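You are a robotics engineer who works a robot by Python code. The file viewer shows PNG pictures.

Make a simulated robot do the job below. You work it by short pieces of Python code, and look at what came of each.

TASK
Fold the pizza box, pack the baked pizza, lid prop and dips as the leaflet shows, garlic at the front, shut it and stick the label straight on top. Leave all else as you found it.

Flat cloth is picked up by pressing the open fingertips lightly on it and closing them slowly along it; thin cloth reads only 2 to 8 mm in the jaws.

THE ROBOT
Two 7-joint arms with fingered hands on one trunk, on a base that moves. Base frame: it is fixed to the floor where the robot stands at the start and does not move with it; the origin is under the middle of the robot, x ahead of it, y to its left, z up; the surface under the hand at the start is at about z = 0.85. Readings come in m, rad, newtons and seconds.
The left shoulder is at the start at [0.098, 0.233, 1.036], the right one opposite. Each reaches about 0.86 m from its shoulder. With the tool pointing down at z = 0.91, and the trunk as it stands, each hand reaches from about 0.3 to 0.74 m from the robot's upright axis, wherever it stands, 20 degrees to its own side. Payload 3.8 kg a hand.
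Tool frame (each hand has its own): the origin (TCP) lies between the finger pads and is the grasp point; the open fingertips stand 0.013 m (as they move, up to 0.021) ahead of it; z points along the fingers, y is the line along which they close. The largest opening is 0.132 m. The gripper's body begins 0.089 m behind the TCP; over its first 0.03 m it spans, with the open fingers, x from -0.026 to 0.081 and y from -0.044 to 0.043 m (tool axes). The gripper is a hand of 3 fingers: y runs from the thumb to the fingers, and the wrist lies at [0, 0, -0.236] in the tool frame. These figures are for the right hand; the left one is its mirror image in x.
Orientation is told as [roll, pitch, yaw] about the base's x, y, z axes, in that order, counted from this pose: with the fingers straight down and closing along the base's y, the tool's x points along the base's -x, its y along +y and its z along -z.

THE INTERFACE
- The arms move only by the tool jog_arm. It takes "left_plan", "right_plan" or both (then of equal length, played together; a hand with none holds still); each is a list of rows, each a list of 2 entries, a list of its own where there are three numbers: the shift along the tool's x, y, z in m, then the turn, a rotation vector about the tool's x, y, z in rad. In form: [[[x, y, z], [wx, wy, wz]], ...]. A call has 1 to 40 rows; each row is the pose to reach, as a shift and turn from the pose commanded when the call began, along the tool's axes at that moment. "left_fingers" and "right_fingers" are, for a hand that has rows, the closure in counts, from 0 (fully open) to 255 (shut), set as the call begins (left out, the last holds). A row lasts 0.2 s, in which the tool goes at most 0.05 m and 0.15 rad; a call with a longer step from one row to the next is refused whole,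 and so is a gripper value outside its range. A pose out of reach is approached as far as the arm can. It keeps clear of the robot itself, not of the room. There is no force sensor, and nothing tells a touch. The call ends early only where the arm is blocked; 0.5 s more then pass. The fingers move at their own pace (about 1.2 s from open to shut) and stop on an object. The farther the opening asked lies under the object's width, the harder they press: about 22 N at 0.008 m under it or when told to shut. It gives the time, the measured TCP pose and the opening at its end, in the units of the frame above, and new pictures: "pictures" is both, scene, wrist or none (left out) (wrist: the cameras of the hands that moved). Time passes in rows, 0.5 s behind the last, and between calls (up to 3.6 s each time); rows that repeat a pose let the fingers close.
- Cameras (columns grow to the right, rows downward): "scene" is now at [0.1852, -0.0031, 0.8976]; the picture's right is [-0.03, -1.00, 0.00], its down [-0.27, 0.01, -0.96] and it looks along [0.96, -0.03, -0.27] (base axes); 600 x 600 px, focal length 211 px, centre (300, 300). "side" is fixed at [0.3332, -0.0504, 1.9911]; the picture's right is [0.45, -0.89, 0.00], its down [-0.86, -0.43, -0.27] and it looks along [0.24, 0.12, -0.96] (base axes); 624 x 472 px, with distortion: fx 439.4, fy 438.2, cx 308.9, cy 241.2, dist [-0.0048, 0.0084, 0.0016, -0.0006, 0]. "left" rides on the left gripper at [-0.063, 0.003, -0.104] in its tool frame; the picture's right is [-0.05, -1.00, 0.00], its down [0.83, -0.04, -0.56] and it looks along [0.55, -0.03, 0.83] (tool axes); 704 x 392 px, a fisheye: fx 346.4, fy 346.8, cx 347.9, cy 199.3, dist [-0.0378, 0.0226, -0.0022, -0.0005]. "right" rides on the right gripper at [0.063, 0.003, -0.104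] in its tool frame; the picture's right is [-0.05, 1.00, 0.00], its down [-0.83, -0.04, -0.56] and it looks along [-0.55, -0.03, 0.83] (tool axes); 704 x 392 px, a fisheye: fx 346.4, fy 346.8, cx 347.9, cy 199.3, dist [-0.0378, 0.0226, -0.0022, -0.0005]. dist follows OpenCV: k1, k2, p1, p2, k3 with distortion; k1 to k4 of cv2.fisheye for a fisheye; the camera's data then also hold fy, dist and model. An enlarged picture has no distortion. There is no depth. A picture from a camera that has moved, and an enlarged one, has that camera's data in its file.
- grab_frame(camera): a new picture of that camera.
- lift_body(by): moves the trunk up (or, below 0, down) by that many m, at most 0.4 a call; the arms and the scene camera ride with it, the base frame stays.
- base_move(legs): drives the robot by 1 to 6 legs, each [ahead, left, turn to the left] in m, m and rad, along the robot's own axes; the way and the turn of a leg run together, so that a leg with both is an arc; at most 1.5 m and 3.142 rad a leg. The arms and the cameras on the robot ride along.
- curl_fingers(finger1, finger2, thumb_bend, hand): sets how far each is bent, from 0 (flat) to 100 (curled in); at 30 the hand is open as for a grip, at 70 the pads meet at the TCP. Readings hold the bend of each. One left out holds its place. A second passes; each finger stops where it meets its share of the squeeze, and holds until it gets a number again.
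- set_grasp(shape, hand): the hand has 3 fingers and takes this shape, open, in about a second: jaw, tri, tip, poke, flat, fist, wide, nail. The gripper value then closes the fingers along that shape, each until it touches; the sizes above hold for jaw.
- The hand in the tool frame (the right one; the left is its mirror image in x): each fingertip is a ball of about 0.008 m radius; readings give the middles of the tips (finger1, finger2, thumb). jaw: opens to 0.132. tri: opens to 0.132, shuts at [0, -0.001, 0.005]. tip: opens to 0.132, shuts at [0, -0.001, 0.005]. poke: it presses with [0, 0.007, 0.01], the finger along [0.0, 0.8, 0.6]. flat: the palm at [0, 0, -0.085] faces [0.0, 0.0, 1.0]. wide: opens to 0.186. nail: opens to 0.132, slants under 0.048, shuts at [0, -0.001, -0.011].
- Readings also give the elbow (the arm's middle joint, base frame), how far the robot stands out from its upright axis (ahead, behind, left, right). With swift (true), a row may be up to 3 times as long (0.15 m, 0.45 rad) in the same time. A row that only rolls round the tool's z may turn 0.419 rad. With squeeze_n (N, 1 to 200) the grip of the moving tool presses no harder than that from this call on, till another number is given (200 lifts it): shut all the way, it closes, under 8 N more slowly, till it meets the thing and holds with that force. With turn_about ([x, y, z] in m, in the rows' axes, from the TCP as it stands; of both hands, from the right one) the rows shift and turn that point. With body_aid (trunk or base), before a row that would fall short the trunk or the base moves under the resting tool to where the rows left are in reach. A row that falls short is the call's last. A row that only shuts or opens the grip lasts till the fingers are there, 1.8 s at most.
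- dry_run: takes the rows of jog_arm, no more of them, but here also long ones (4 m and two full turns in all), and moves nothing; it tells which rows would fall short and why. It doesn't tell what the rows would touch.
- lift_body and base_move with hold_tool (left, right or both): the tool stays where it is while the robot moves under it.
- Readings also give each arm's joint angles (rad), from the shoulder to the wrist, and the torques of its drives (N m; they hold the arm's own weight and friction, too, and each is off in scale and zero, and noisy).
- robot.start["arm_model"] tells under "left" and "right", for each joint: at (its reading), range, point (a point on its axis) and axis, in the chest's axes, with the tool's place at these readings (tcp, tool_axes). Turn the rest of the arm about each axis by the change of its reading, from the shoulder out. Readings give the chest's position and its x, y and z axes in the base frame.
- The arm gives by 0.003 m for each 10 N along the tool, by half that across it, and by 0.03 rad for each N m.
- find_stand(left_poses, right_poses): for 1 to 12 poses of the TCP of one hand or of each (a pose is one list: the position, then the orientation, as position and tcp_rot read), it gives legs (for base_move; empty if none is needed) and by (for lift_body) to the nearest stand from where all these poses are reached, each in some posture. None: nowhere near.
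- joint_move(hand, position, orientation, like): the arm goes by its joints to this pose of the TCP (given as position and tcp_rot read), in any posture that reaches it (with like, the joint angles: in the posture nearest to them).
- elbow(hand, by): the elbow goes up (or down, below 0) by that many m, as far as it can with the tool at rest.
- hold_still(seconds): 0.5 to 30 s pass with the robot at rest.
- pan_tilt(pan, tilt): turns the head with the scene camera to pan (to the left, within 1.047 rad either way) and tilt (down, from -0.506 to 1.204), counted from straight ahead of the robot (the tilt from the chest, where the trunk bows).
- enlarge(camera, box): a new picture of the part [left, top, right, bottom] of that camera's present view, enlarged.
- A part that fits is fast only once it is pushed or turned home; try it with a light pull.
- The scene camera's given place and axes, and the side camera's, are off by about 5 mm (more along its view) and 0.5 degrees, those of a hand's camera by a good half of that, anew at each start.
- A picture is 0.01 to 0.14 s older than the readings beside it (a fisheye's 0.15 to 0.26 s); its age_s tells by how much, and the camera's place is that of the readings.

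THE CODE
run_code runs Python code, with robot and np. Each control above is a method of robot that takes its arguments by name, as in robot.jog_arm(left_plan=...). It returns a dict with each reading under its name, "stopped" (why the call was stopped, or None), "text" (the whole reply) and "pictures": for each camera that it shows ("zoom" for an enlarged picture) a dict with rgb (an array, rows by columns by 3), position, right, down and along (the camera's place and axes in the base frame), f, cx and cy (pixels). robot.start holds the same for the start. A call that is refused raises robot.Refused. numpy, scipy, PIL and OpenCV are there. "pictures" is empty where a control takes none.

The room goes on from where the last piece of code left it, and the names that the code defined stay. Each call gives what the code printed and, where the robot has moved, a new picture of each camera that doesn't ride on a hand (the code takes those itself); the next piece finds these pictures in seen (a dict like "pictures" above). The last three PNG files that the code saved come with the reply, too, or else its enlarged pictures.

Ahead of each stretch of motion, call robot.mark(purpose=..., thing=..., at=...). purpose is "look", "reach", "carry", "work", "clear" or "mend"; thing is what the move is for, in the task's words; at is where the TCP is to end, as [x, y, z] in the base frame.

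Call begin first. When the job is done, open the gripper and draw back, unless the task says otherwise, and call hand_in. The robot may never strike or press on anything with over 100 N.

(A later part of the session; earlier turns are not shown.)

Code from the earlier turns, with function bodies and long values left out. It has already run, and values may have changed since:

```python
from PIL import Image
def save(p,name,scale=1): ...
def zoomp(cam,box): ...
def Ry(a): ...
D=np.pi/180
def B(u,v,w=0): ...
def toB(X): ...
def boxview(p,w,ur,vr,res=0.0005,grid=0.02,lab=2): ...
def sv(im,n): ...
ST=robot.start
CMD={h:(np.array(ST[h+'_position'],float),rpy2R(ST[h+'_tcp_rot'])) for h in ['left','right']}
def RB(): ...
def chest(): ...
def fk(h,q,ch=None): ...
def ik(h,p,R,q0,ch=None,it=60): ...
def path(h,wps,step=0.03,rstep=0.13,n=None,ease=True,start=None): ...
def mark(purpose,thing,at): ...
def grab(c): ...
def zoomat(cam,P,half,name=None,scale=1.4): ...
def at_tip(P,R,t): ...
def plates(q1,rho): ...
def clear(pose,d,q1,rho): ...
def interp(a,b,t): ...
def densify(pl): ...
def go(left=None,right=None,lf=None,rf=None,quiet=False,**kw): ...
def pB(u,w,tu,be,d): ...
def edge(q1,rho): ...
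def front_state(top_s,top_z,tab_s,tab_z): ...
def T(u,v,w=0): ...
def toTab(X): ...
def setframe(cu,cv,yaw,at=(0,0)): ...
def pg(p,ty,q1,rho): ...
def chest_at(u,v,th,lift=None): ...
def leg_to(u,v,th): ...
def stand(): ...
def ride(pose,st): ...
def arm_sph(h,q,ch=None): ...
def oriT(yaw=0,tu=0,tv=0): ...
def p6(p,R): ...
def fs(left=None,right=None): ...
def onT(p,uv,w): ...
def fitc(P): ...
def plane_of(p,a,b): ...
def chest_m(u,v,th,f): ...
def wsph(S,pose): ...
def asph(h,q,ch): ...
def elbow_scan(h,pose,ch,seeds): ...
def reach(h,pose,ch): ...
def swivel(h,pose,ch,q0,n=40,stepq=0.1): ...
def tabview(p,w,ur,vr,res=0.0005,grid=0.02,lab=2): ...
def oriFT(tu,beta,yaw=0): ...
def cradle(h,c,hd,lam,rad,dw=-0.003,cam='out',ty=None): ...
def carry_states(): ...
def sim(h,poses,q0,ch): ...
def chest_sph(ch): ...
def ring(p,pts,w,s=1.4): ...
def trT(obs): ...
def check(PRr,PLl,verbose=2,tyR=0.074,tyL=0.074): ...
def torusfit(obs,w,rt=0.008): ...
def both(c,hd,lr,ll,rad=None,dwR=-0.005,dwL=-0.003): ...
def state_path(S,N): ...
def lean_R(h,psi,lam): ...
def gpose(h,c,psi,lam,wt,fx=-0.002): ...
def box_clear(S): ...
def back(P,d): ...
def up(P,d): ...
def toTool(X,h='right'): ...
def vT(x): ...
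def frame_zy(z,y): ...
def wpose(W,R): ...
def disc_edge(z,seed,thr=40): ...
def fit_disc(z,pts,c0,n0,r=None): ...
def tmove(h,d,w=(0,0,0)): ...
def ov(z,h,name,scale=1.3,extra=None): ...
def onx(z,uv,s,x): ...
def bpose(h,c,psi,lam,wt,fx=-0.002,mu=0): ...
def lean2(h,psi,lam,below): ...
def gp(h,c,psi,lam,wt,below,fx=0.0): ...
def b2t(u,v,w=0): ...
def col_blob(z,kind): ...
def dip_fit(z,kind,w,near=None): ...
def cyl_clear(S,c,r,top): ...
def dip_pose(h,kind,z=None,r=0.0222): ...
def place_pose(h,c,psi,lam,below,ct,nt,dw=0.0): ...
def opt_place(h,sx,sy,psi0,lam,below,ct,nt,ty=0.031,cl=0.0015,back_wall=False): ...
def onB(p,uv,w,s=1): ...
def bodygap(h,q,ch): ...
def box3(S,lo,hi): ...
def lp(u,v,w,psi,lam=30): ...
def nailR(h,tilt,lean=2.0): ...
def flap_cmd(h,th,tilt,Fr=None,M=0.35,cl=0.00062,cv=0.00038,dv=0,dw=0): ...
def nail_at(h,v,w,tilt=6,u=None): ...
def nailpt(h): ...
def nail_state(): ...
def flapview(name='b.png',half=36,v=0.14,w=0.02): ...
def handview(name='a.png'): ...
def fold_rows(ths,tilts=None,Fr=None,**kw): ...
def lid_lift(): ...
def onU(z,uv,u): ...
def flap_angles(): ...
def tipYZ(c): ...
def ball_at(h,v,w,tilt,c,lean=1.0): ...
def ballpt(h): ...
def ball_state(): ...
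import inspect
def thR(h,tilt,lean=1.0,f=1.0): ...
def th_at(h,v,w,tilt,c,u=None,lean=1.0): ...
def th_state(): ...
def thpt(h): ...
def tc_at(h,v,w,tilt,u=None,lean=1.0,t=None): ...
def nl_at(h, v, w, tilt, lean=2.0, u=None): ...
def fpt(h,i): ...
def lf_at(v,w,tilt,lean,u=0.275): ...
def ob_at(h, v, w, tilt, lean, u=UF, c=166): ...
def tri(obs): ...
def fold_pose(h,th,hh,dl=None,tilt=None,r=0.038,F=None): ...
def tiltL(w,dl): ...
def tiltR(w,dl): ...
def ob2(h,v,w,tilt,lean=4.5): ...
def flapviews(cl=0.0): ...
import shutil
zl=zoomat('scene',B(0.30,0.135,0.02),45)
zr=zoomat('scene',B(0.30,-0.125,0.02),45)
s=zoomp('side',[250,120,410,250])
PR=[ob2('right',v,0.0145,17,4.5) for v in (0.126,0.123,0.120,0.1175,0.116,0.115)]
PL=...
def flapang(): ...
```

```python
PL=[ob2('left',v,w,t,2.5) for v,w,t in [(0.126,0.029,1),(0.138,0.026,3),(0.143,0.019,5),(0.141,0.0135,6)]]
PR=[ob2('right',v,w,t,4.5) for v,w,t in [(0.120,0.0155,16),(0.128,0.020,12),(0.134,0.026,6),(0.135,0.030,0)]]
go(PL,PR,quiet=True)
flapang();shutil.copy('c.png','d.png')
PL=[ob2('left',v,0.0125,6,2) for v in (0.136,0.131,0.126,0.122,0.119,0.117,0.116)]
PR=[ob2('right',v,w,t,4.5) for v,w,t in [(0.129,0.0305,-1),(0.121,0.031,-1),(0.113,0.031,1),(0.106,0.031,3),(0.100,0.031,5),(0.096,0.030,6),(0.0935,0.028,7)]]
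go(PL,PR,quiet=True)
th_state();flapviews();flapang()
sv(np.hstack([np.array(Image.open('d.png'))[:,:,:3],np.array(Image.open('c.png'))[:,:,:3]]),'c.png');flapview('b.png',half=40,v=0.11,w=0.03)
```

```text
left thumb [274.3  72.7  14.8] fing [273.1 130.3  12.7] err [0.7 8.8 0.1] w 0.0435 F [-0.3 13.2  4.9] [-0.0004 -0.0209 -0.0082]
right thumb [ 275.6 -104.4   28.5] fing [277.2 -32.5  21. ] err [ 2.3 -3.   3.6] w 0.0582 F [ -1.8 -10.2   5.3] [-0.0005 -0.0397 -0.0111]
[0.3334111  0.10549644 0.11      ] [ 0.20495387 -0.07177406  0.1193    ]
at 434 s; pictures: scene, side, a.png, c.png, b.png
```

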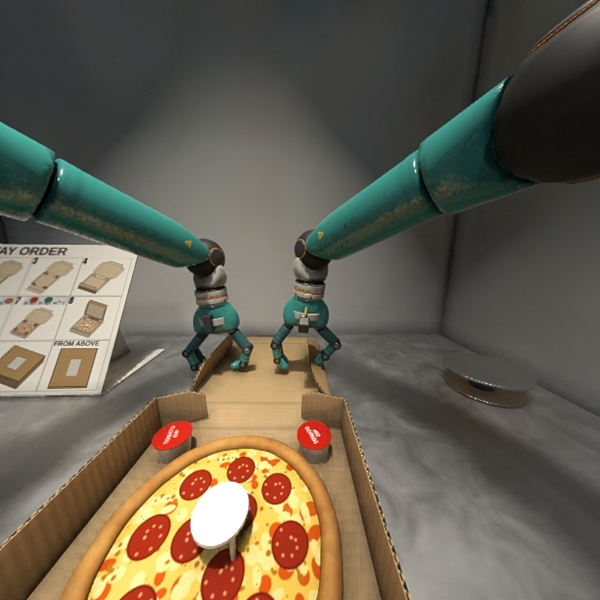

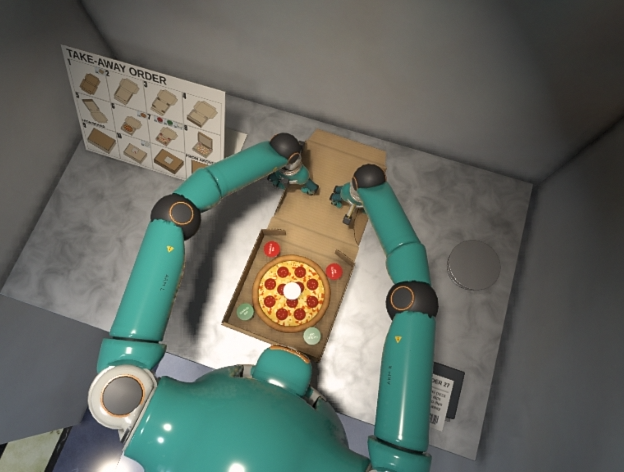

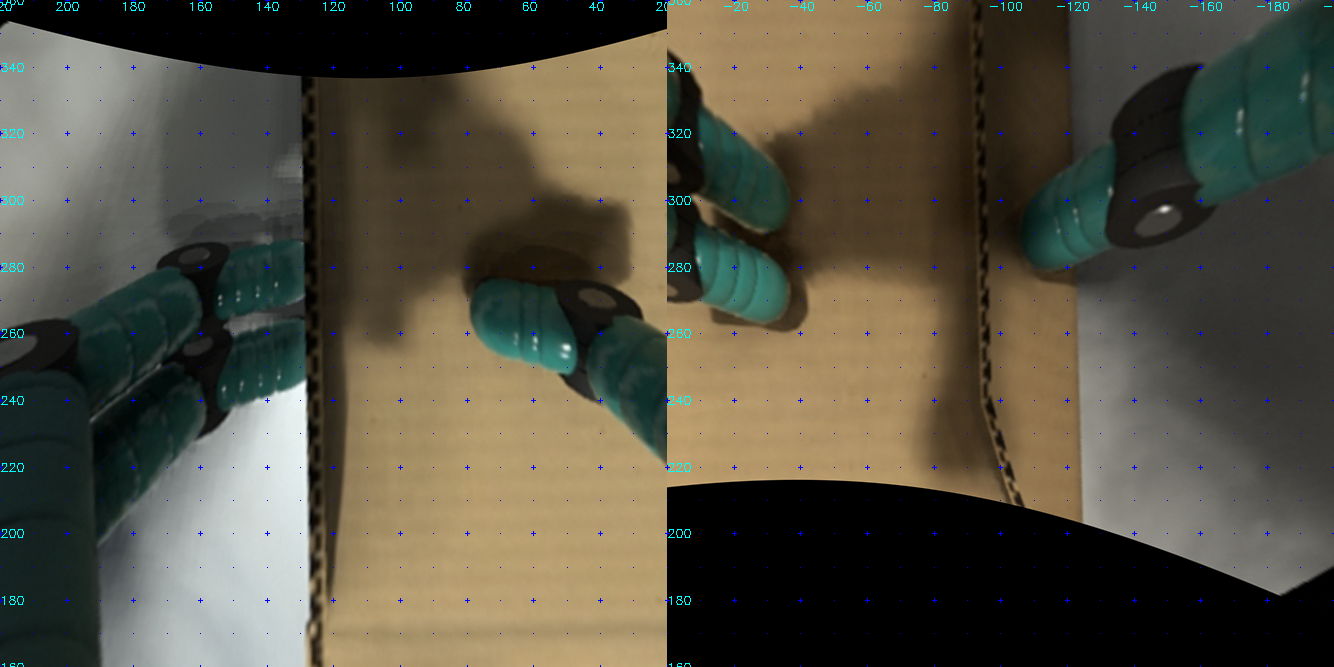

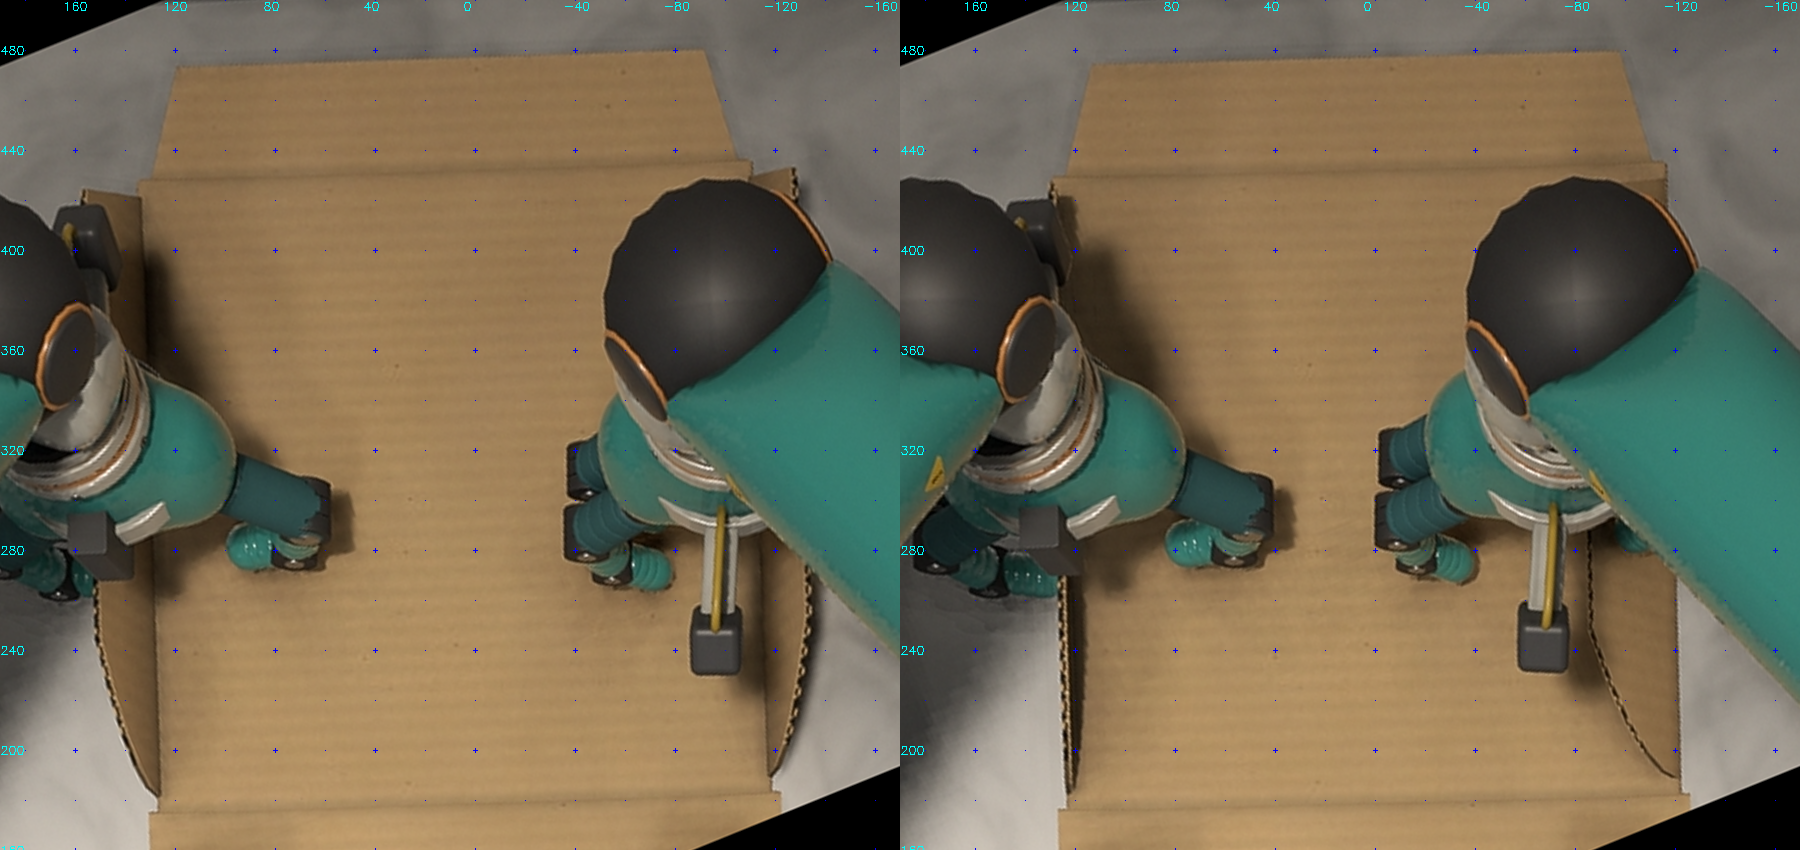

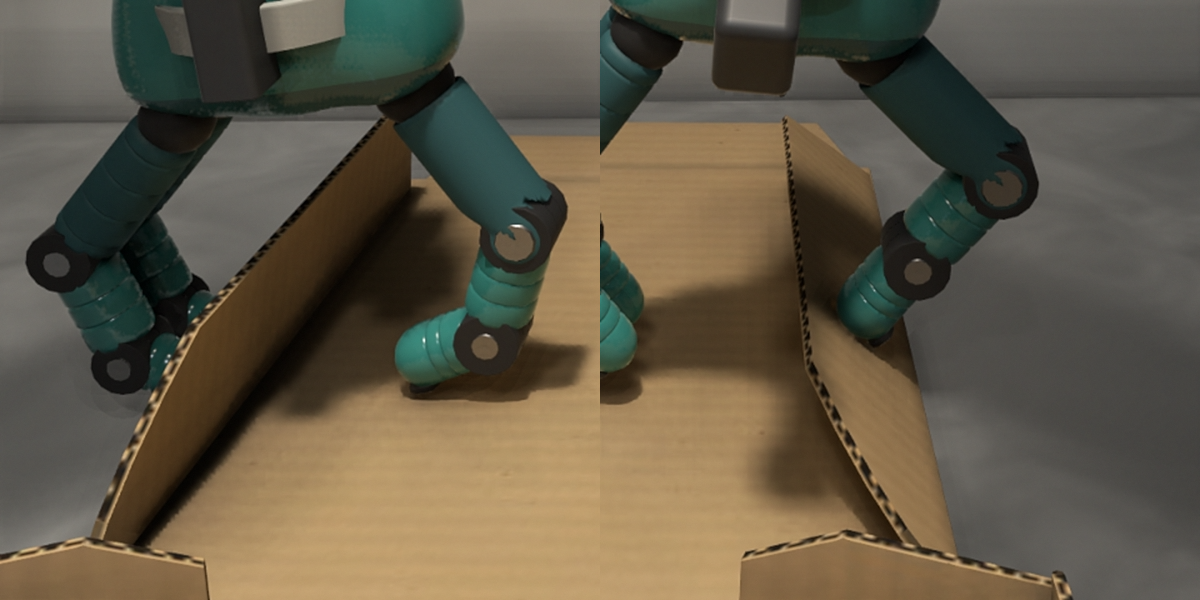

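```python
c=toTab(B(-0.007,-0.004));setframe(c[0],c[1],-2.0);print(c)
UF=0.277
PT=np.array([0,-0.0005,-0.0113])
pinch=at_tip(B(UF,-0.1285,0.0265),thR('right',17,3),PT)
p0,R0=CMD['right']
PR=path('right',[ob2('right',0.112,0.031,8,4),ob2('right',0.140,0.027,13,3.5),pinch],step=0.012)
p,R=CMD['left']
PL=[(p+RB()@np.array([0,dv,dw]),R) for dv,dw in [(0.002,0),(0.005,0),(0.011,0.0005),(0.022,0.002),(0.032,0.012)]]
PL+=path('left',[ob2('left',0.152,0.06,8,10),ob2('left',0.165,0.10,10,22)],start=PL[-1],step=0.025)
print(len(PR),len(PL));check(PR,PL,4,0.035,0.035)
mark('reach','lid right side flap',pinch[0])
go(PL,PR,quiet=True)
th_state();flapviews();flapang();flapview('b.png',half=40,v=0.11,w=0.03)
```

```text
[-0.00495824  0.07212354  0.        ]
6 9
0 R e0.000 d0.608 [ 0.004 -0.184  0.341] [ 1.8  0.3 -1.9  0.7 -1.   1.1  2.2] | L e0.000 d0.595 [0.02 0.3  0.34] [ 1.7  0.6 -1.8  0.8 -1.1  1.1 -1.1] gap 0.034 body 0.092 minv -0.258
4 R e0.000 d0.593 [ 0.005 -0.251  0.344] [ 1.7  0.5 -1.8  0.9 -0.9  1.   2.1] | L e0.000 d0.591 [0.02 0.32 0.34] [ 1.7  0.7 -1.8  0.9 -1.1  1.1 -1.1] gap 0.113 body 0.123 minv -0.303
8 R e0.000 d0.592 [ 0.003 -0.262  0.341] [ 1.7  0.5 -1.8  0.9 -0.9  1.   2.1] | L e0.000 d0.501 [-0.03  0.41  0.42] [ 1.8  1.  -1.9  1.5 -1.4  0.8 -0.7] gap 0.159 body 0.129 minv -0.314
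left thumb [277.6 115.  102.1] fing [276.5 166.2  97.4] err [-0.5  1.8 -3.1] w 0.0374 F [-3.1  1.9  3.2] [ 0.0004 -0.0208 -0.0071]
right thumb [ 279.6 -159.6   19.5] fing [280.9 -94.5  22.6] err [ 2.6 -0.7  1.9] w 0.0517 F [-0.  -0.8 -0.1] [-0.0002 -0.0323 -0.0116]
[0.30102284 0.1580351  0.2111    ] [ 0.21199631 -0.15035387  0.1141    ]
at 436 s; pictures: scene, side, a.png, c.png, b.png
```

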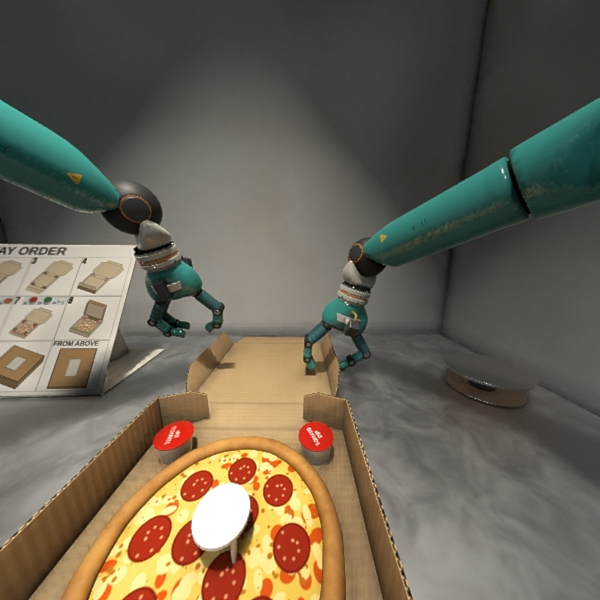

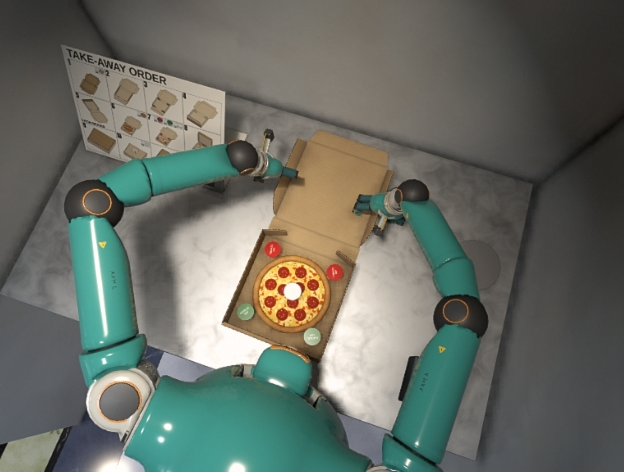

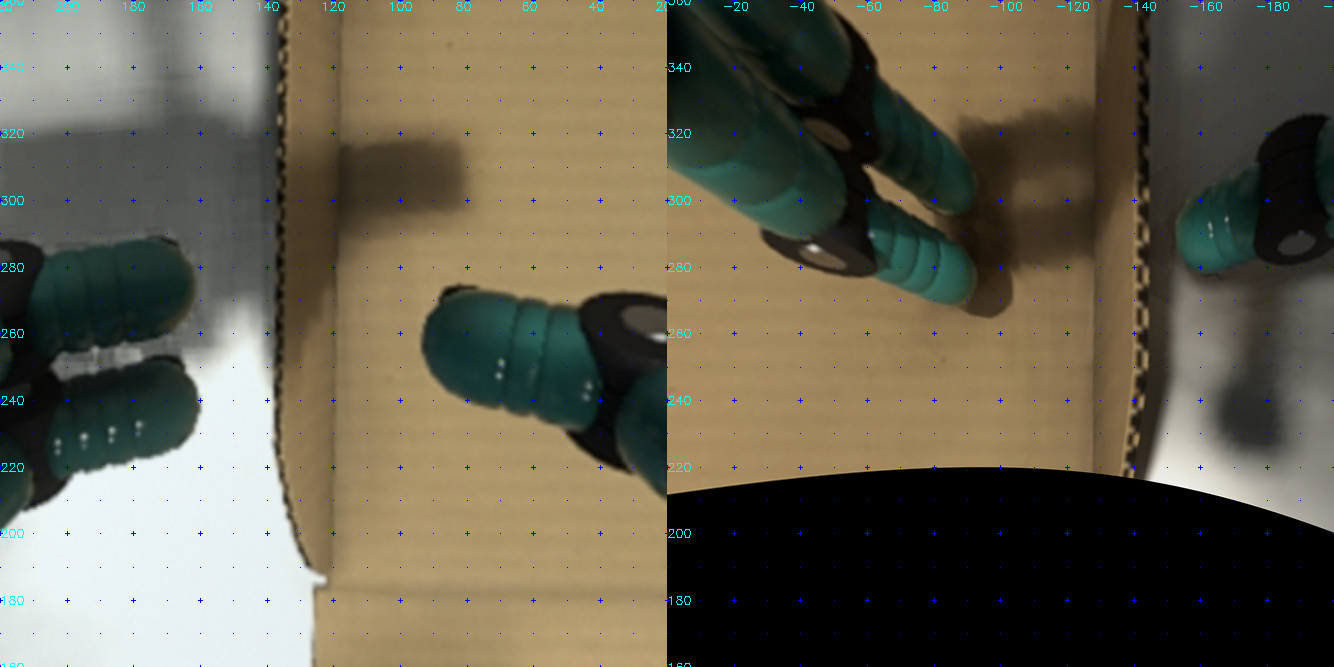

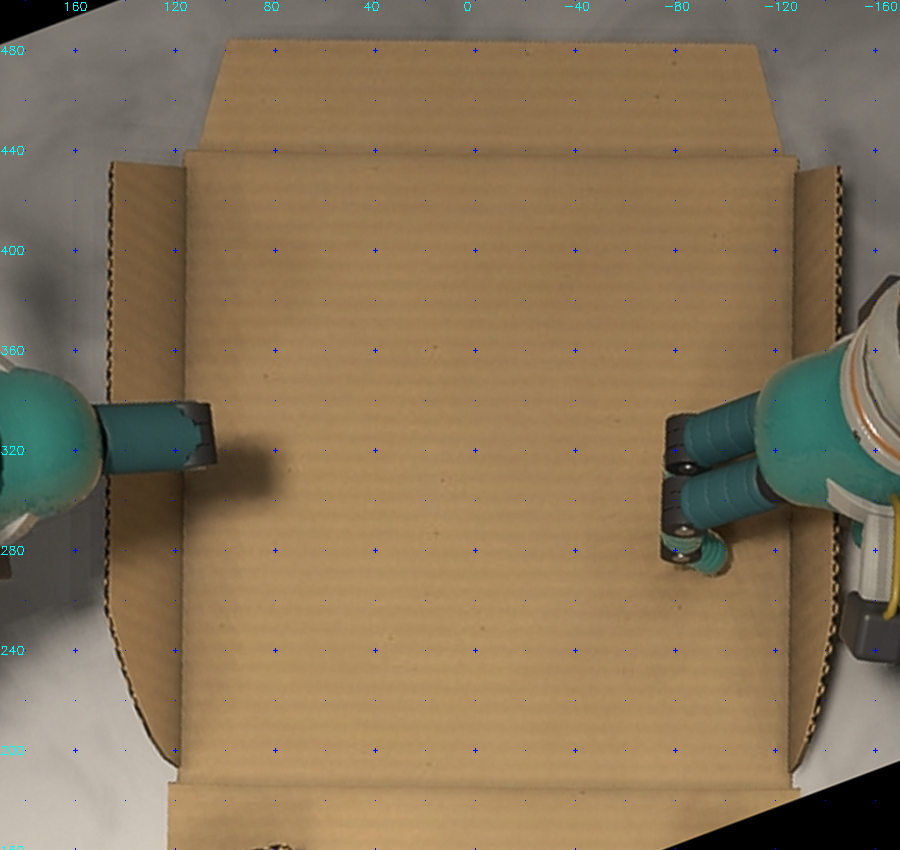

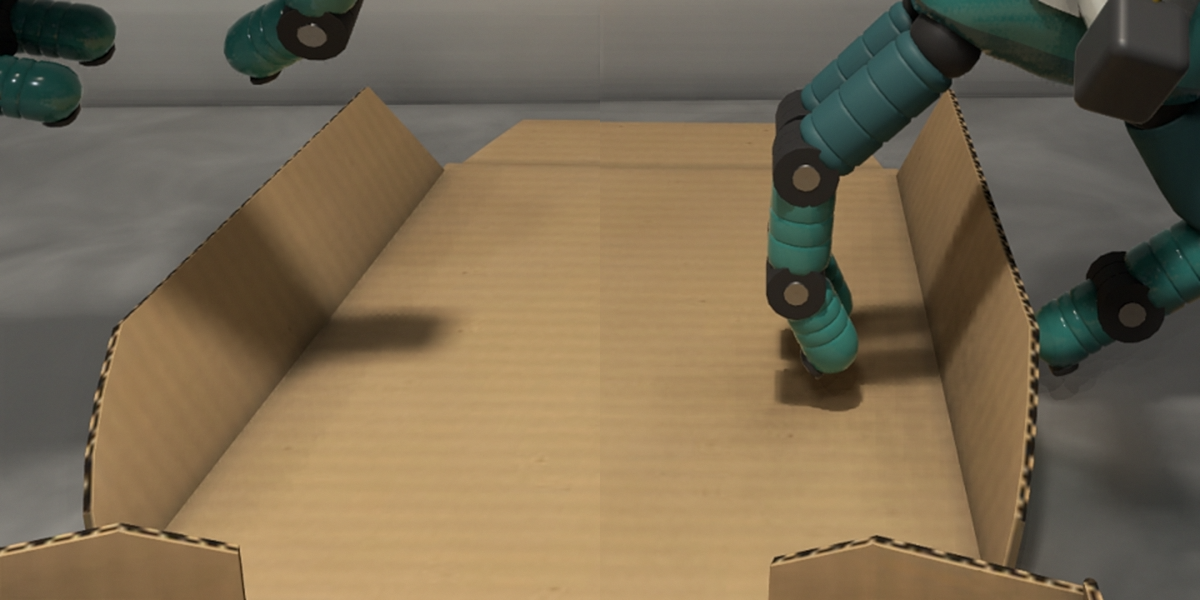

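```python
c=toTab(B(-0.0005,-0.0017));setframe(c[0],c[1],-2.55);print(c)
def Hpt(a): return np.array([0.129+0.054*np.cos(a*D),0.002+0.054*np.sin(a*D)])
def lidT(a,h):
    # rigid motion of the lid from flat: rotation (base frame) and map of a flat-state BOX point
    L=(a+h)*D;Rl=Ry(-L);H=Hpt(a)
    f=lambda x: B(*(np.array([H[0],0,H[1]])+Rl@(np.array(x)-np.array([0.183,0,0.002]))))
    return RB()@Rl@RB().T,f
def lid_pose(pose,a,h):
    Rw,f=lidT(a,h);return (f(toB(pose[0])),Rw@pose[1])
print(toB(lidT(90,0)[1]([0.277,0,0.002])))
pinch=at_tip(B(0.277,-0.1335,0.0265),thR('right',21,2),PT)
AH=[(0,0),(3,1),(8,2),(14,3),(21,4),(28,5),(35,6),(42,7),(49,8),(55,9),(60,10)]
PR=[lid_pose(pinch,a,h) for a,h in AH]
check(PR,None,2,0.02,0.035);stand();print(toB(CMD['right'][0]),toB(pinch[0]))
```

```text
[-0.00551727  0.07044203  0.        ]
[0.129 0.    0.15 ]
0 R e0.000 d0.588 [ 0.002 -0.283  0.337] [ 1.7  0.6 -1.8  0.9 -0.9  1.   2. ] | L e0.000 d0.498 [-0.02  0.41  0.43] [ 1.9  1.  -1.9  1.5 -1.4  0.7 -0.7] gap 0.177 body 0.139 minv -0.335
2 R e0.000 d0.543 [-0.008 -0.315  0.379] [ 1.8  0.7 -1.9  1.2 -1.1  0.7  2.2] | L e0.000 d0.498 [-0.02  0.41  0.43] [ 1.9  1.  -1.9  1.5 -1.4  0.7 -0.7] gap 0.170 body 0.148 minv -0.368
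4 R e0.000 d0.474 [-0.025 -0.313  0.457] [ 2.   0.8 -2.2  1.6 -1.5  0.3  2.8] | L e0.000 d0.498 [-0.02  0.41  0.43] [ 1.9  1.  -1.9  1.5 -1.4  0.7 -0.7] gap 0.165 body 0.138 minv -0.365
6 R e0.000 d0.404 [-0.06  -0.414  0.303] [ 1.3  1.  -1.3  1.9 -2.4  0.9  3. ] | L e0.000 d0.498 [-0.02  0.41  0.43] [ 1.9  1.  -1.9  1.5 -1.4  0.7 -0.7] gap 0.171 body 0.175 minv -0.466
8 R e0.002 d0.346 [-0.112 -0.413  0.174] [ 0.9  0.8 -0.8  2.2 -2.8  1.2  2.7] | L e0.000 d0.498 [-0.02  0.41  0.43] [ 1.9  1.  -1.9  1.5 -1.4  0.7 -0.7] gap 0.184 body 0.124 minv -0.465
10 R e0.030 d0.315 [-0.289 -0.106  0.028] [ 0.2 -0.4  0.1  2.2 -2.8  1.1  1.1] | L e0.000 d0.498 [-0.02  0.41  0.43] [ 1.9  1.  -1.9  1.5 -1.4  0.7 -0.7] gap 0.195 body -0.017 minv -0.232
stand [-0.335  0.019] -2.4 out [0.65, 0.28, 0.479, 0.348]
[ 0.2792595  -0.12034746  0.01585475] [ 0.27739436 -0.12898612  0.01613615]
at 436 s; pictures: none, as the robot has not moved
```

```python
print(toTab(np.array(ST['right_elbow'])),toTab(np.array(ST['left_elbow'])))
```

```text
[ 0.00798155 -0.26221927  0.3438    ] [-0.02641854  0.40490773  0.4245    ]
at 436 s; pictures: none, as the robot has not moved
```

```python
ch=chest()
for tilt in (21,8):
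    pinch=at_tip(B(0.277,-0.1335,0.0265),thR('right',tilt,0),PT)
    AH=[(a,a/6) for a in np.linspace(0,43,15)]
    PR=[lid_pose(pinch,a,h) for a,h in AH]
    S=swivel('right',pinch,ch,ST['right_joint angles'])
    print('tilt',tilt)
    for q,e in S[::4]:
        if e[1]>-0.15: continue
        o=sim('right',PR,q,ch)
        print(e.round(2),q.round(1),'->',o[7][2].round(2),o[-1][2].round(2),o[-1][0].round(1),'err %.3f minv %.3f minq6 %.2f maxdq %.2f'%(max(x[1] for x in o),min(x[2][1] for x in o),min(abs(x[0][5]) for x in o),max(np.abs(o[i+1][0]-o[i][0]).max() for i in range(14))))
```

```text
tilt 21
[ 0.01 -0.22  0.38] [ 1.9  0.4 -2.5  0.8 -0.   0.9  1.7] -> [-0.03 -0.25  0.5 ] [-0.07 -0.42  0.27] [ 1.2  1.  -1.1  2.1 -2.6  1.   3. ] err 0.047 minv -0.424 minq6 0.01 maxdq 1.29
[ 0.01 -0.24  0.37] [ 1.8  0.5 -2.2  0.8 -0.3  0.9  1.8] -> [-0.03 -0.26  0.49] [-0.07 -0.42  0.27] [ 1.2  1.  -1.1  2.1 -2.6  1.   3. ] err 0.047 minv -0.424 minq6 0.01 maxdq 1.29
[ 0.01 -0.26  0.35] [ 1.7  0.5 -2.   0.8 -0.6  1.   1.9] -> [-0.03 -0.27  0.48] [-0.07 -0.42  0.27] [ 1.2  1.  -1.1  2.1 -2.6  1.   3. ] err 0.047 minv -0.424 minq6 0.01 maxdq 1.29
[ 0.   -0.27  0.33] [ 1.6  0.6 -1.7  0.8 -0.9  1.   2. ] -> [-0.02 -0.32  0.45] [-0.07 -0.42  0.27] [ 1.2  1.  -1.1  2.1 -2.6  1.   3. ] err 0.000 minv -0.424 minq6 0.27 maxdq 0.46
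[ 0.   -0.28  0.31] [ 1.5  0.6 -1.5  0.8 -1.1  1.1  2.1] -> [-0.03 -0.37  0.38] [-0.07 -0.42  0.27] [ 1.2  1.  -1.1  2.1 -2.6  1.   3. ] err 0.000 minv -0.424 minq6 0.65 maxdq 0.18
[-0.   -0.29  0.28] [ 1.4  0.5 -1.2  0.8 -1.4  1.2  2.1] -> [-0.04 -0.38  0.31] [-0.07 -0.42  0.27] [ 1.2  1.  -1.1  2.1 -2.6  1.   3. ] err 0.000 minv -0.424 minq6 0.88 maxdq 0.14
[-0.01 -0.28  0.25] [ 1.4  0.5 -0.9  0.8 -1.6  1.4  2.1] -> [-0.05 -0.38  0.25] [-0.08 -0.42  0.23] [ 1.1  0.9 -1.   2.1 -2.6  1.1  2.8] err 0.000 minv -0.419 minq6 1.08 maxdq 0.14
[-0.02 -0.27  0.23] [ 1.3  0.4 -0.7  0.8 -1.9  1.5  2.1] -> [-0.06 -0.35  0.2 ] [-0.1  -0.4   0.17] [ 0.9  0.7 -0.7  2.1 -2.6  1.2  2.6] err 0.000 minv -0.395 minq6 1.23 maxdq 0.14
[-0.02 -0.25  0.21] [ 1.2  0.3 -0.4  0.8 -2.1  1.6  2. ] -> [-0.07 -0.31  0.15] [-0.12 -0.35  0.11] [ 0.8  0.5 -0.5  2.1 -2.7  1.3  2.4] err 0.000 minv -0.351 minq6 1.35 maxdq 0.14
[-0.03 -0.23  0.19] [ 1.2  0.2 -0.2  0.8 -2.4  1.7  2. ] -> [-0.08 -0.26  0.12] [-0.14 -0.29  0.07] [ 0.7  0.3 -0.3  2.  -2.8  1.5  2.1] err 0.000 minv -0.292 minq6 1.45 maxdq 0.14
[-0.03 -0.2   0.19] [ 1.2  0.1  0.1  0.8 -2.7  1.7  1.9] -> [-0.09 -0.21  0.11] [-0.15 -0.27  0.06] [ 0.6  0.2 -0.2  2.  -2.8  1.5  2. ] err 0.000 minv -0.270 minq6 1.48 maxdq 0.14
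tilt 8
[ 0.01 -0.19  0.38] [ 1.9  0.3 -2.5  0.8 -0.3  1.   1.9] -> [-0.03 -0.2   0.5 ] [-0.06 -0.22  0.55] [ 2.4  0.5 -2.5  1.7 -1.4  0.3  3. ] err 0.104 minv -0.215 minq6 0.25 maxdq 0.31
[ 0.01 -0.21  0.37] [ 1.8  0.4 -2.2  0.8 -0.5  1.   2. ] -> [-0.03 -0.2   0.5 ] [-0.06 -0.22  0.55] [ 2.4  0.5 -2.5  1.7 -1.4  0.3  3. ] err 0.104 minv -0.223 minq6 0.25 maxdq 0.31
[ 0.01 -0.22  0.35] [ 1.8  0.4 -2.   0.8 -0.8  1.1  2.1] -> [-0.02 -0.23  0.49] [-0.06 -0.22  0.55] [ 2.4  0.5 -2.5  1.7 -1.4  0.3  3. ] err 0.104 minv -0.257 minq6 0.25 maxdq 0.17
[ 0.01 -0.24  0.33] [ 1.7  0.4 -1.7  0.8 -1.1  1.2  2.1] -> [-0.02 -0.3   0.44] [-0.05 -0.38  0.24] [ 1.2  0.8 -1.1  2.1 -2.7  1.4  3. ] err 0.000 minv -0.383 minq6 0.70 maxdq 0.26
[ 0.01 -0.25  0.31] [ 1.6  0.4 -1.5  0.8 -1.4  1.3  2.2] -> [-0.01 -0.34  0.37] [-0.05 -0.38  0.24] [ 1.2  0.8 -1.1  2.1 -2.7  1.4  3. ] err 0.000 minv -0.383 minq6 0.96 maxdq 0.18
[ 0.   -0.25  0.28] [ 1.5  0.4 -1.2  0.8 -1.6  1.4  2.2] -> [-0.02 -0.35  0.31] [-0.05 -0.38  0.24] [ 1.2  0.8 -1.1  2.1 -2.7  1.4  3. ] err 0.000 minv -0.383 minq6 1.18 maxdq 0.16
[-0.   -0.24  0.26] [ 1.4  0.4 -0.9  0.8 -1.9  1.5  2.2] -> [-0.03 -0.34  0.25] [-0.06 -0.38  0.24] [ 1.2  0.8 -1.   2.1 -2.7  1.4  2.9] err 0.000 minv -0.381 minq6 1.38 maxdq 0.16
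[-0.01 -0.23  0.24] [ 1.3  0.3 -0.7  0.8 -2.1  1.6  2.1] -> [-0.04 -0.32  0.2 ] [-0.08 -0.36  0.17] [ 1.   0.6 -0.8  2.  -2.8  1.5  2.7] err 0.000 minv -0.358 minq6 1.52 maxdq 0.16
[-0.01 -0.21  0.22] [ 1.3  0.2 -0.4  0.8 -2.4  1.7  2.1] -> [-0.06 -0.28  0.15] [-0.08 -0.35  0.15] [ 0.9  0.6 -0.7  2.  -2.8  1.5  2.6] err 0.000 minv -0.348 minq6 1.55 maxdq 0.16
[-0.02 -0.19  0.21] [ 1.3  0.1 -0.1  0.8 -2.7  1.7  2. ] -> [-0.07 -0.23  0.13] [-0.08 -0.35  0.15] [ 0.9  0.6 -0.7  2.  -2.8  1.5  2.6] err 0.000 minv -0.348 minq6 1.55 maxdq 0.16
at 436 s; pictures: none, as the robot has not moved
```

```python
ch=chest();ch2=chest_m(-0.48,0.09,-2.55,1.0)
print(np.round(ch[0]-chest_m(-0.335,0.019,-2.4,1.0)[0],3))
for tilt in (22,10):
    pinch=at_tip(B(0.277,0.1335,0.0265),nailR('left',tilt,0),PT)
    AH=[(a,a/6) for a in np.linspace(0,62,21)]
    PLs=[lid_pose(pinch,a,h) for a,h in AH]
    q1=sim('left',path('left',[pinch]),ST['left_joint angles'],ch)[-1][0]
    S=swivel('left',pinch,ch,q1)
    print('tilt',tilt,'natural',q1.round(1))
    for q,e in [(q1,toTab(fk('left',q1,ch)[2][3]))]+S[::5]:
        if e[1]<0.22: continue
        for k in (20,11):
            o=sim('left',PLs[:k+1],q,ch);qq=o[-1][0];er=max(x[1] for x in o)
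            for f in np.linspace(0,1,12):
                qq,e2,pts=ik('left',*PLs[k],qq,chest_m(-0.335-0.145*f,0.019+0.071*f,-2.5,1.0));er=max(er,e2)
            o2=sim('left',PLs[k:],qq,ch2);er=max(er,max(x[1] for x in o2))
            print(k,e.round(2),'->',o[-1][2].round(2),o[-1][0].round(1),'|',o2[-1][2].round(2),o2[-1][0].round(1),'err %.3f minq6 %.2f'%(er,min(abs(x[0][5]) for x in o+o2)))
```

```text
[-0.006 -0.001  0.002]
tilt 22 natural [ 1.6  0.8 -1.7  0.9 -0.9  1.1 -1.4]
20 [0.01 0.36 0.32] -> [-0.23  0.5   0.13] [ 0.3  0.9 -0.3  2.3 -2.8  0.8 -0.8] | [-0.24  0.49  0.13] [ 0.7  0.7 -0.5  1.8 -2.8  0.7 -0.9] err 0.000 minq6 0.35
11 [0.01 0.36 0.32] -> [-0.08  0.48  0.42] [ 1.7  1.3 -1.9  1.9 -2.1  0.4 -0.3] | [-0.24  0.5   0.14] [ 0.8  0.8 -0.6  1.8 -2.8  0.7 -0.8] err 0.000 minq6 0.23
20 [0.02 0.3  0.38] -> [-0.07  0.46  0.45] [ 2.   1.2 -2.5  2.3 -0.6 -1.  -2.1] | [-0.15  0.45  0.44] [ 2.   0.9 -2.3  1.8 -0.4 -0.8 -2. ] err 0.000 minq6 0.03
11 [0.02 0.3  0.38] -> [-0.05  0.41  0.5 ] [ 2.2  1.1 -2.5  1.9 -0.2 -0.2 -1.9] | [-0.15  0.45  0.43] [ 1.9  0.9 -2.3  1.8 -0.4 -0.8 -2.1] err 0.000 minq6 0.03
20 [0.02 0.33 0.36] -> [-0.07  0.46  0.45] [ 2.   1.2 -2.5  2.3 -0.6 -1.  -2.1] | [-0.15  0.44  0.44] [ 2.   0.9 -2.3  1.8 -0.4 -0.8 -2. ] err 0.000 minq6 0.03
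11 [0.02 0.33 0.36] -> [-0.05  0.4   0.5 ] [ 2.2  1.  -2.5  1.9 -0.2 -0.2 -1.9] | [-0.15  0.45  0.43] [ 1.9  0.9 -2.3  1.8 -0.4 -0.8 -2.1] err 0.000 minq6 0.03
20 [0.01 0.35 0.34] -> [-0.07  0.46  0.45] [ 2.   1.2 -2.5  2.3 -0.6 -1.  -2.1] | [-0.15  0.44  0.44] [ 2.   0.9 -2.3  1.8 -0.4 -0.8 -2. ] err 0.000 minq6 0.07
11 [0.01 0.35 0.34] -> [-0.05  0.4   0.5 ] [ 2.2  1.  -2.5  1.9 -0.2 -0.2 -1.9] | [-0.15  0.45  0.43] [ 1.9  0.9 -2.3  1.8 -0.4 -0.8 -2.1] err 0.000 minq6 0.05
20 [0.01 0.36 0.31] -> [-0.23  0.5   0.13] [ 0.3  0.9 -0.3  2.3 -2.8  0.8 -0.8] | [-0.24  0.49  0.13] [ 0.7  0.7 -0.5  1.8 -2.8  0.7 -0.9] err 0.000 minq6 0.48
11 [0.01 0.36 0.31] -> [-0.08  0.49  0.39] [ 1.6  1.3 -1.7  1.9 -2.1  0.5 -0.4] | [-0.24  0.5   0.14] [ 0.8  0.8 -0.6  1.8 -2.8  0.7 -0.8] err 0.000 minq6 0.36
20 [-0.    0.37  0.28] -> [-0.23  0.5   0.13] [ 0.3  0.9 -0.3  2.3 -2.8  0.8 -0.8] | [-0.24  0.49  0.13] [ 0.7  0.7 -0.5  1.8 -2.8  0.7 -0.9] err 0.000 minq6 0.67
11 [-0.    0.37  0.28] -> [-0.09  0.51  0.32] [ 1.2  1.3 -1.2  1.9 -2.   0.7 -0.6] | [-0.24  0.5   0.14] [ 0.8  0.8 -0.6  1.8 -2.8  0.7 -0.8] err 0.000 minq6 0.61
20 [-0.01  0.36  0.25] -> [-0.23  0.5   0.13] [ 0.3  0.9 -0.3  2.3 -2.8  0.8 -0.8] | [-0.24  0.49  0.13] [ 0.7  0.7 -0.5  1.8 -2.8  0.7 -0.9] err 0.000 minq6 0.73
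11 [-0.01  0.36  0.25] -> [-0.11  0.5   0.24] [ 0.9  1.1 -0.7  1.9 -2.1  1.  -0.8] | [-0.24  0.5   0.14] [ 0.8  0.8 -0.6  1.8 -2.8  0.7 -0.8] err 0.000 minq6 0.71
20 [-0.01  0.34  0.22] -> [-0.24  0.48  0.1 ] [ 0.3  0.8 -0.2  2.3 -2.7  0.8 -1. ] | [-0.25  0.47  0.1 ] [ 0.7  0.6 -0.4  1.8 -2.8  0.8 -1.1] err 0.000 minq6 0.78
11 [-0.01  0.34  0.22] -> [-0.12  0.46  0.16] [ 0.7  0.8 -0.3  1.9 -2.2  1.2 -1. ] | [-0.25  0.47  0.11] [ 0.7  0.6 -0.4  1.8 -2.8  0.8 -1. ] err 0.000 minq6 0.77
20 [-0.01  0.31  0.2 ] -> [-0.26  0.39  0.04] [ 0.2  0.4 -0.   2.3 -2.6  1.  -1.4] | [-0.27  0.4   0.06] [ 0.6  0.3 -0.1  1.8 -2.7  0.9 -1.4] err 0.000 minq6 0.89
11 [-0.01  0.31  0.2 ] -> [-0.12  0.39  0.1 ] [ 0.7  0.5 -0.1  1.9 -2.4  1.5 -1.2] | [-0.27  0.41  0.07] [ 0.6  0.4 -0.2  1.8 -2.7  0.9 -1.4] err 0.000 minq6 0.87
20 [-0.01  0.28  0.19] -> [-0.26  0.3   0.01] [ 0.2  0.1  0.2  2.3 -2.6  1.2 -1.7] | [-0.28  0.32  0.05] [ 0.6  0.1  0.1  1.8 -2.7  1.  -1.7] err 0.000 minq6 1.01
11 [-0.01  0.28  0.19] -> [-0.12  0.3   0.07] [ 0.7  0.2  0.2  1.9 -2.6  1.7 -1.5] | [-0.28  0.34  0.05] [ 0.6  0.1  0.1  1.8 -2.7  1.  -1.7] err 0.000 minq6 0.98
tilt 10 natural [ 1.6  0.7 -1.8  0.9 -1.   1.1 -1.2]
20 [0.02 0.34 0.34] -> [-0.26  0.15  0.03] [ 0.3 -0.4  0.3  2.4 -2.8  1.3 -2.1] | [-0.31  0.2   0.06] [ 0.7 -0.4  0.5  1.8 -2.8  1.  -2.3] err 0.046 minq6 0.56
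11 [0.02 0.34 0.34] -> [-0.06  0.45  0.44] [ 1.9  1.2 -2.   2.  -2.3  0.6  0. ] | [-0.23  0.51  0.16] [ 0.7  0.7 -0.4  1.8 -2.8  1.  -0.9] err 0.056 minq6 0.46
20 [0.02 0.28 0.39] -> [-0.26  0.15  0.03] [ 0.3 -0.4  0.3  2.4 -2.8  1.3 -2.1] | [-0.31  0.2   0.06] [ 0.7 -0.4  0.5  1.8 -2.8  1.  -2.3] err 0.046 minq6 0.21
11 [0.02 0.28 0.39] -> [-0.05  0.42  0.48] [ 2.1  1.1 -2.3  2.  -2.4  0.5  0.3] | [-0.23  0.51  0.16] [ 0.7  0.7 -0.4  1.8 -2.8  1.  -0.9] err 0.056 minq6 0.17
20 [0.02 0.31 0.37] -> [-0.26  0.15  0.03] [ 0.3 -0.4  0.3  2.4 -2.8  1.3 -2.1] | [-0.31  0.2   0.06] [ 0.7 -0.4  0.5  1.8 -2.8  1.  -2.3] err 0.046 minq6 0.21
11 [0.02 0.31 0.37] -> [-0.05  0.42  0.48] [ 2.1  1.1 -2.3  2.  -2.4  0.5  0.3] | [-0.23  0.51  0.16] [ 0.7  0.7 -0.4  1.8 -2.8  1.  -0.9] err 0.056 minq6 0.17
20 [0.02 0.33 0.35] -> [-0.26  0.15  0.03] [ 0.3 -0.4  0.3  2.4 -2.8  1.3 -2.1] | [-0.31  0.2   0.06] [ 0.7 -0.4  0.5  1.8 -2.8  1.  -2.3] err 0.046 minq6 0.48
11 [0.02 0.33 0.35] -> [-0.05  0.44  0.45] [ 2.   1.1 -2.1  2.  -2.3  0.6  0.1] | [-0.23  0.51  0.16] [ 0.7  0.7 -0.4  1.8 -2.8  1.  -0.9] err 0.056 minq6 0.37
20 [0.01 0.35 0.32] -> [-0.26  0.15  0.03] [ 0.3 -0.4  0.3  2.4 -2.8  1.3 -2.1] | [-0.31  0.2   0.06] [ 0.7 -0.4  0.5  1.8 -2.8  1.  -2.3] err 0.046 minq6 0.80
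11 [0.01 0.35 0.32] -> [-0.06  0.48  0.38] [ 1.6  1.2 -1.6  2.  -2.2  0.8 -0.2] | [-0.23  0.51  0.16] [ 0.7  0.7 -0.4  1.8 -2.8  1.  -0.9] err 0.056 minq6 0.70
20 [0.01 0.35 0.28] -> [-0.26  0.15  0.03] [ 0.3 -0.4  0.3  2.4 -2.8  1.3 -2.1] | [-0.31  0.2   0.06] [ 0.7 -0.4  0.5  1.8 -2.8  1.  -2.3] err 0.046 minq6 0.97
11 [0.01 0.35 0.28] -> [-0.07  0.49  0.31] [ 1.2  1.2 -1.1  2.  -2.3  1.  -0.4] | [-0.23  0.51  0.16] [ 0.7  0.7 -0.4  1.8 -2.8  1.  -0.9] err 0.056 minq6 0.90
20 [0.   0.34 0.25] -> [-0.26  0.15  0.03] [ 0.3 -0.4  0.3  2.4 -2.8  1.3 -2.1] | [-0.31  0.2   0.06] [ 0.7 -0.4  0.5  1.8 -2.8  1.  -2.3] err 0.046 minq6 0.97
11 [0.   0.34 0.25] -> [-0.09  0.47  0.23] [ 0.9  1.  -0.7  1.9 -2.3  1.2 -0.6] | [-0.23  0.51  0.16] [ 0.7  0.7 -0.4  1.8 -2.8  1.  -0.9] err 0.056 minq6 0.94
20 [-0.01  0.32  0.22] -> [-0.26  0.15  0.03] [ 0.3 -0.4  0.3  2.4 -2.8  1.3 -2.1] | [-0.31  0.2   0.06] [ 0.7 -0.4  0.5  1.8 -2.8  1.  -2.3] err 0.046 minq6 0.97
11 [-0.01  0.32  0.22] -> [-0.1   0.43  0.15] [ 0.8  0.7 -0.4  1.9 -2.5  1.5 -0.9] | [-0.23  0.51  0.16] [ 0.7  0.7 -0.4  1.8 -2.8  1.  -0.9] err 0.056 minq6 0.94
20 [-0.01  0.29  0.2 ] -> [-0.26  0.15  0.03] [ 0.3 -0.4  0.3  2.4 -2.8  1.3 -2.1] | [-0.31  0.2   0.06] [ 0.7 -0.4  0.5  1.8 -2.8  1.  -2.3] err 0.046 minq6 0.97
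11 [-0.01  0.29  0.2 ] -> [-0.11  0.36  0.09] [ 0.7  0.4 -0.1  1.9 -2.7  1.6 -1.1] | [-0.23  0.51  0.16] [ 0.7  0.7 -0.4  1.8 -2.8  1.  -0.9] err 0.056 minq6 0.94
at 436 s; pictures: none, as the robot has not moved
```

```python
pinch=at_tip(B(0.277,-0.1315,0.0262),thR('right',19,2),PT)
mark('reach','lid right side flap',pinch[0])
go(None,[interp(CMD['right'],pinch,0.6),pinch,pinch,pinch],rf=255,quiet=True)
print(ST['right_gripper_width'],ST['right_fingertips']);th_state()
flapview('b.png',half=30,v=0.125,w=0.03);sv(grab('right')['rgb'],'a.png')
```

```text
0.0392 [[0.0115, 0.0258, -0.0113], [-0.012, 0.0283, -0.0102], [-0.0002, -0.0323, -0.0116]]
left thumb [276.9 119.4 101.9] fing [275.2 170.5  97.2] err [-0.7  1.8 -3.3] w 0.0374 F [-3.2  2.   3.2] [ 0.0004 -0.0208 -0.0071]
right thumb [ 278.4 -161.1   18.3] fing [ 278.4 -104.6   36.4] err [1.2 0.6 1.9] w 0.0392 F [ 0.1 -1.2  0.5] [-0.0002 -0.0323 -0.0116]
at 439 s; pictures: scene, side, b.png, a.png
```

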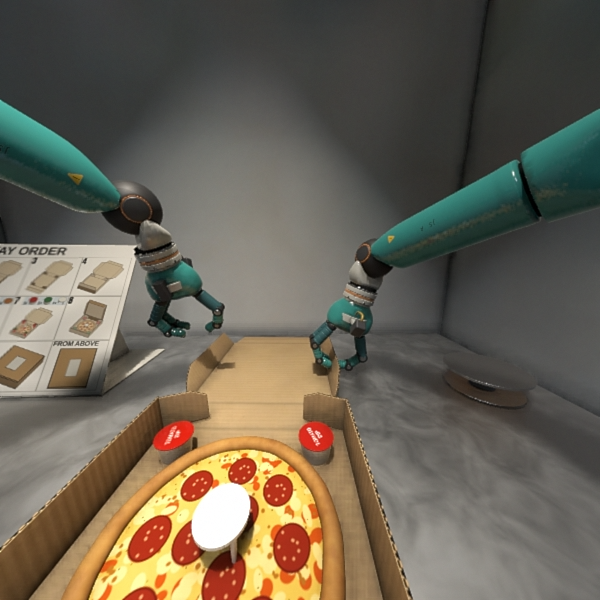

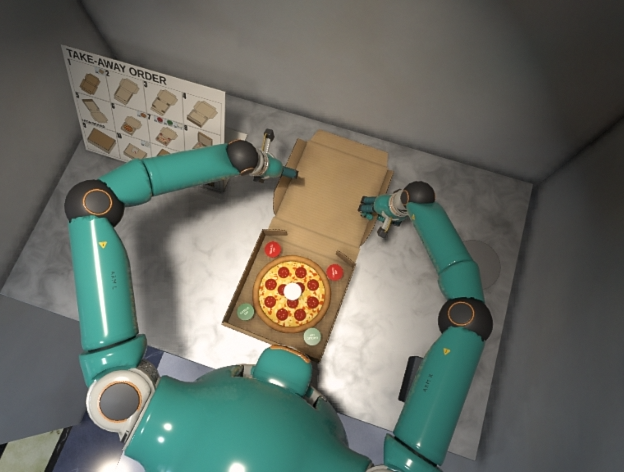

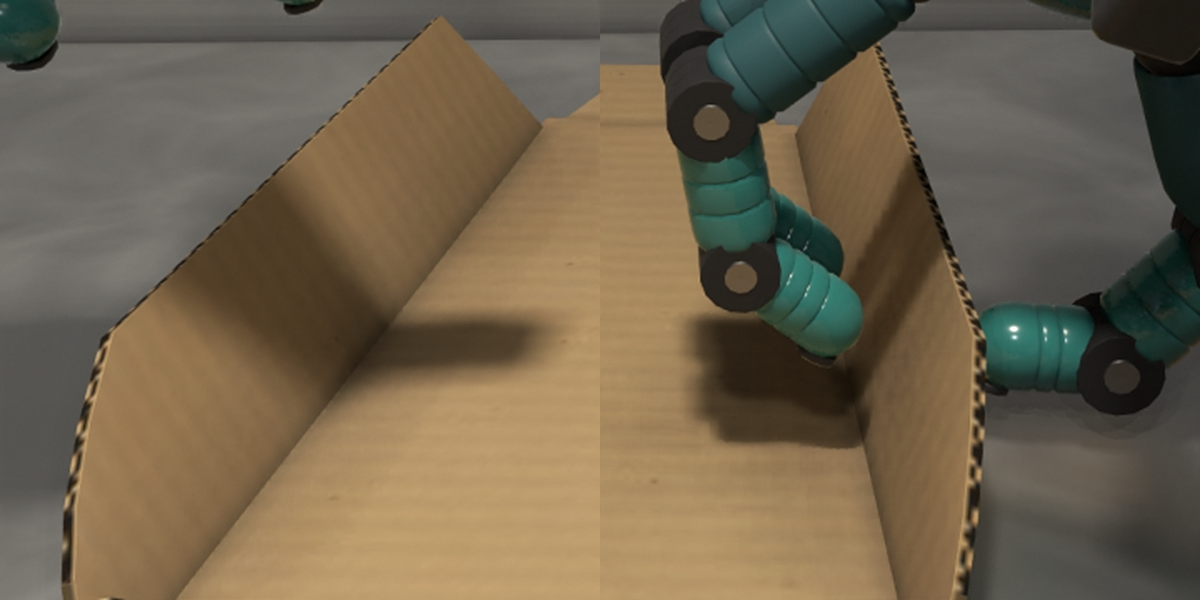

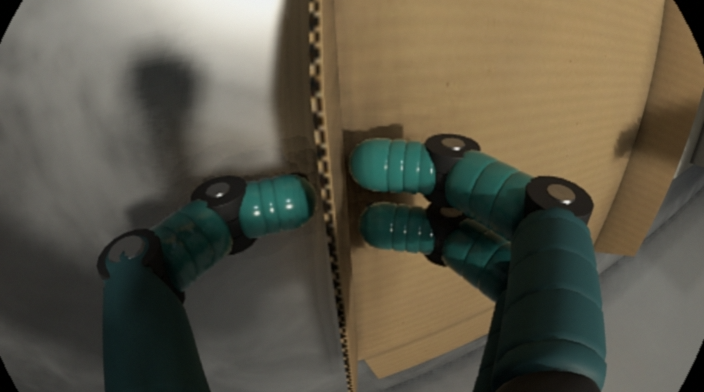

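```python
save(grab('side'),'a.png',1.5); save(grab('scene'),'b.png',1.3); save(grab('right'),'c.png',1.3)
```

```text
at 439 s; pictures: a.png, b.png, c.png
```

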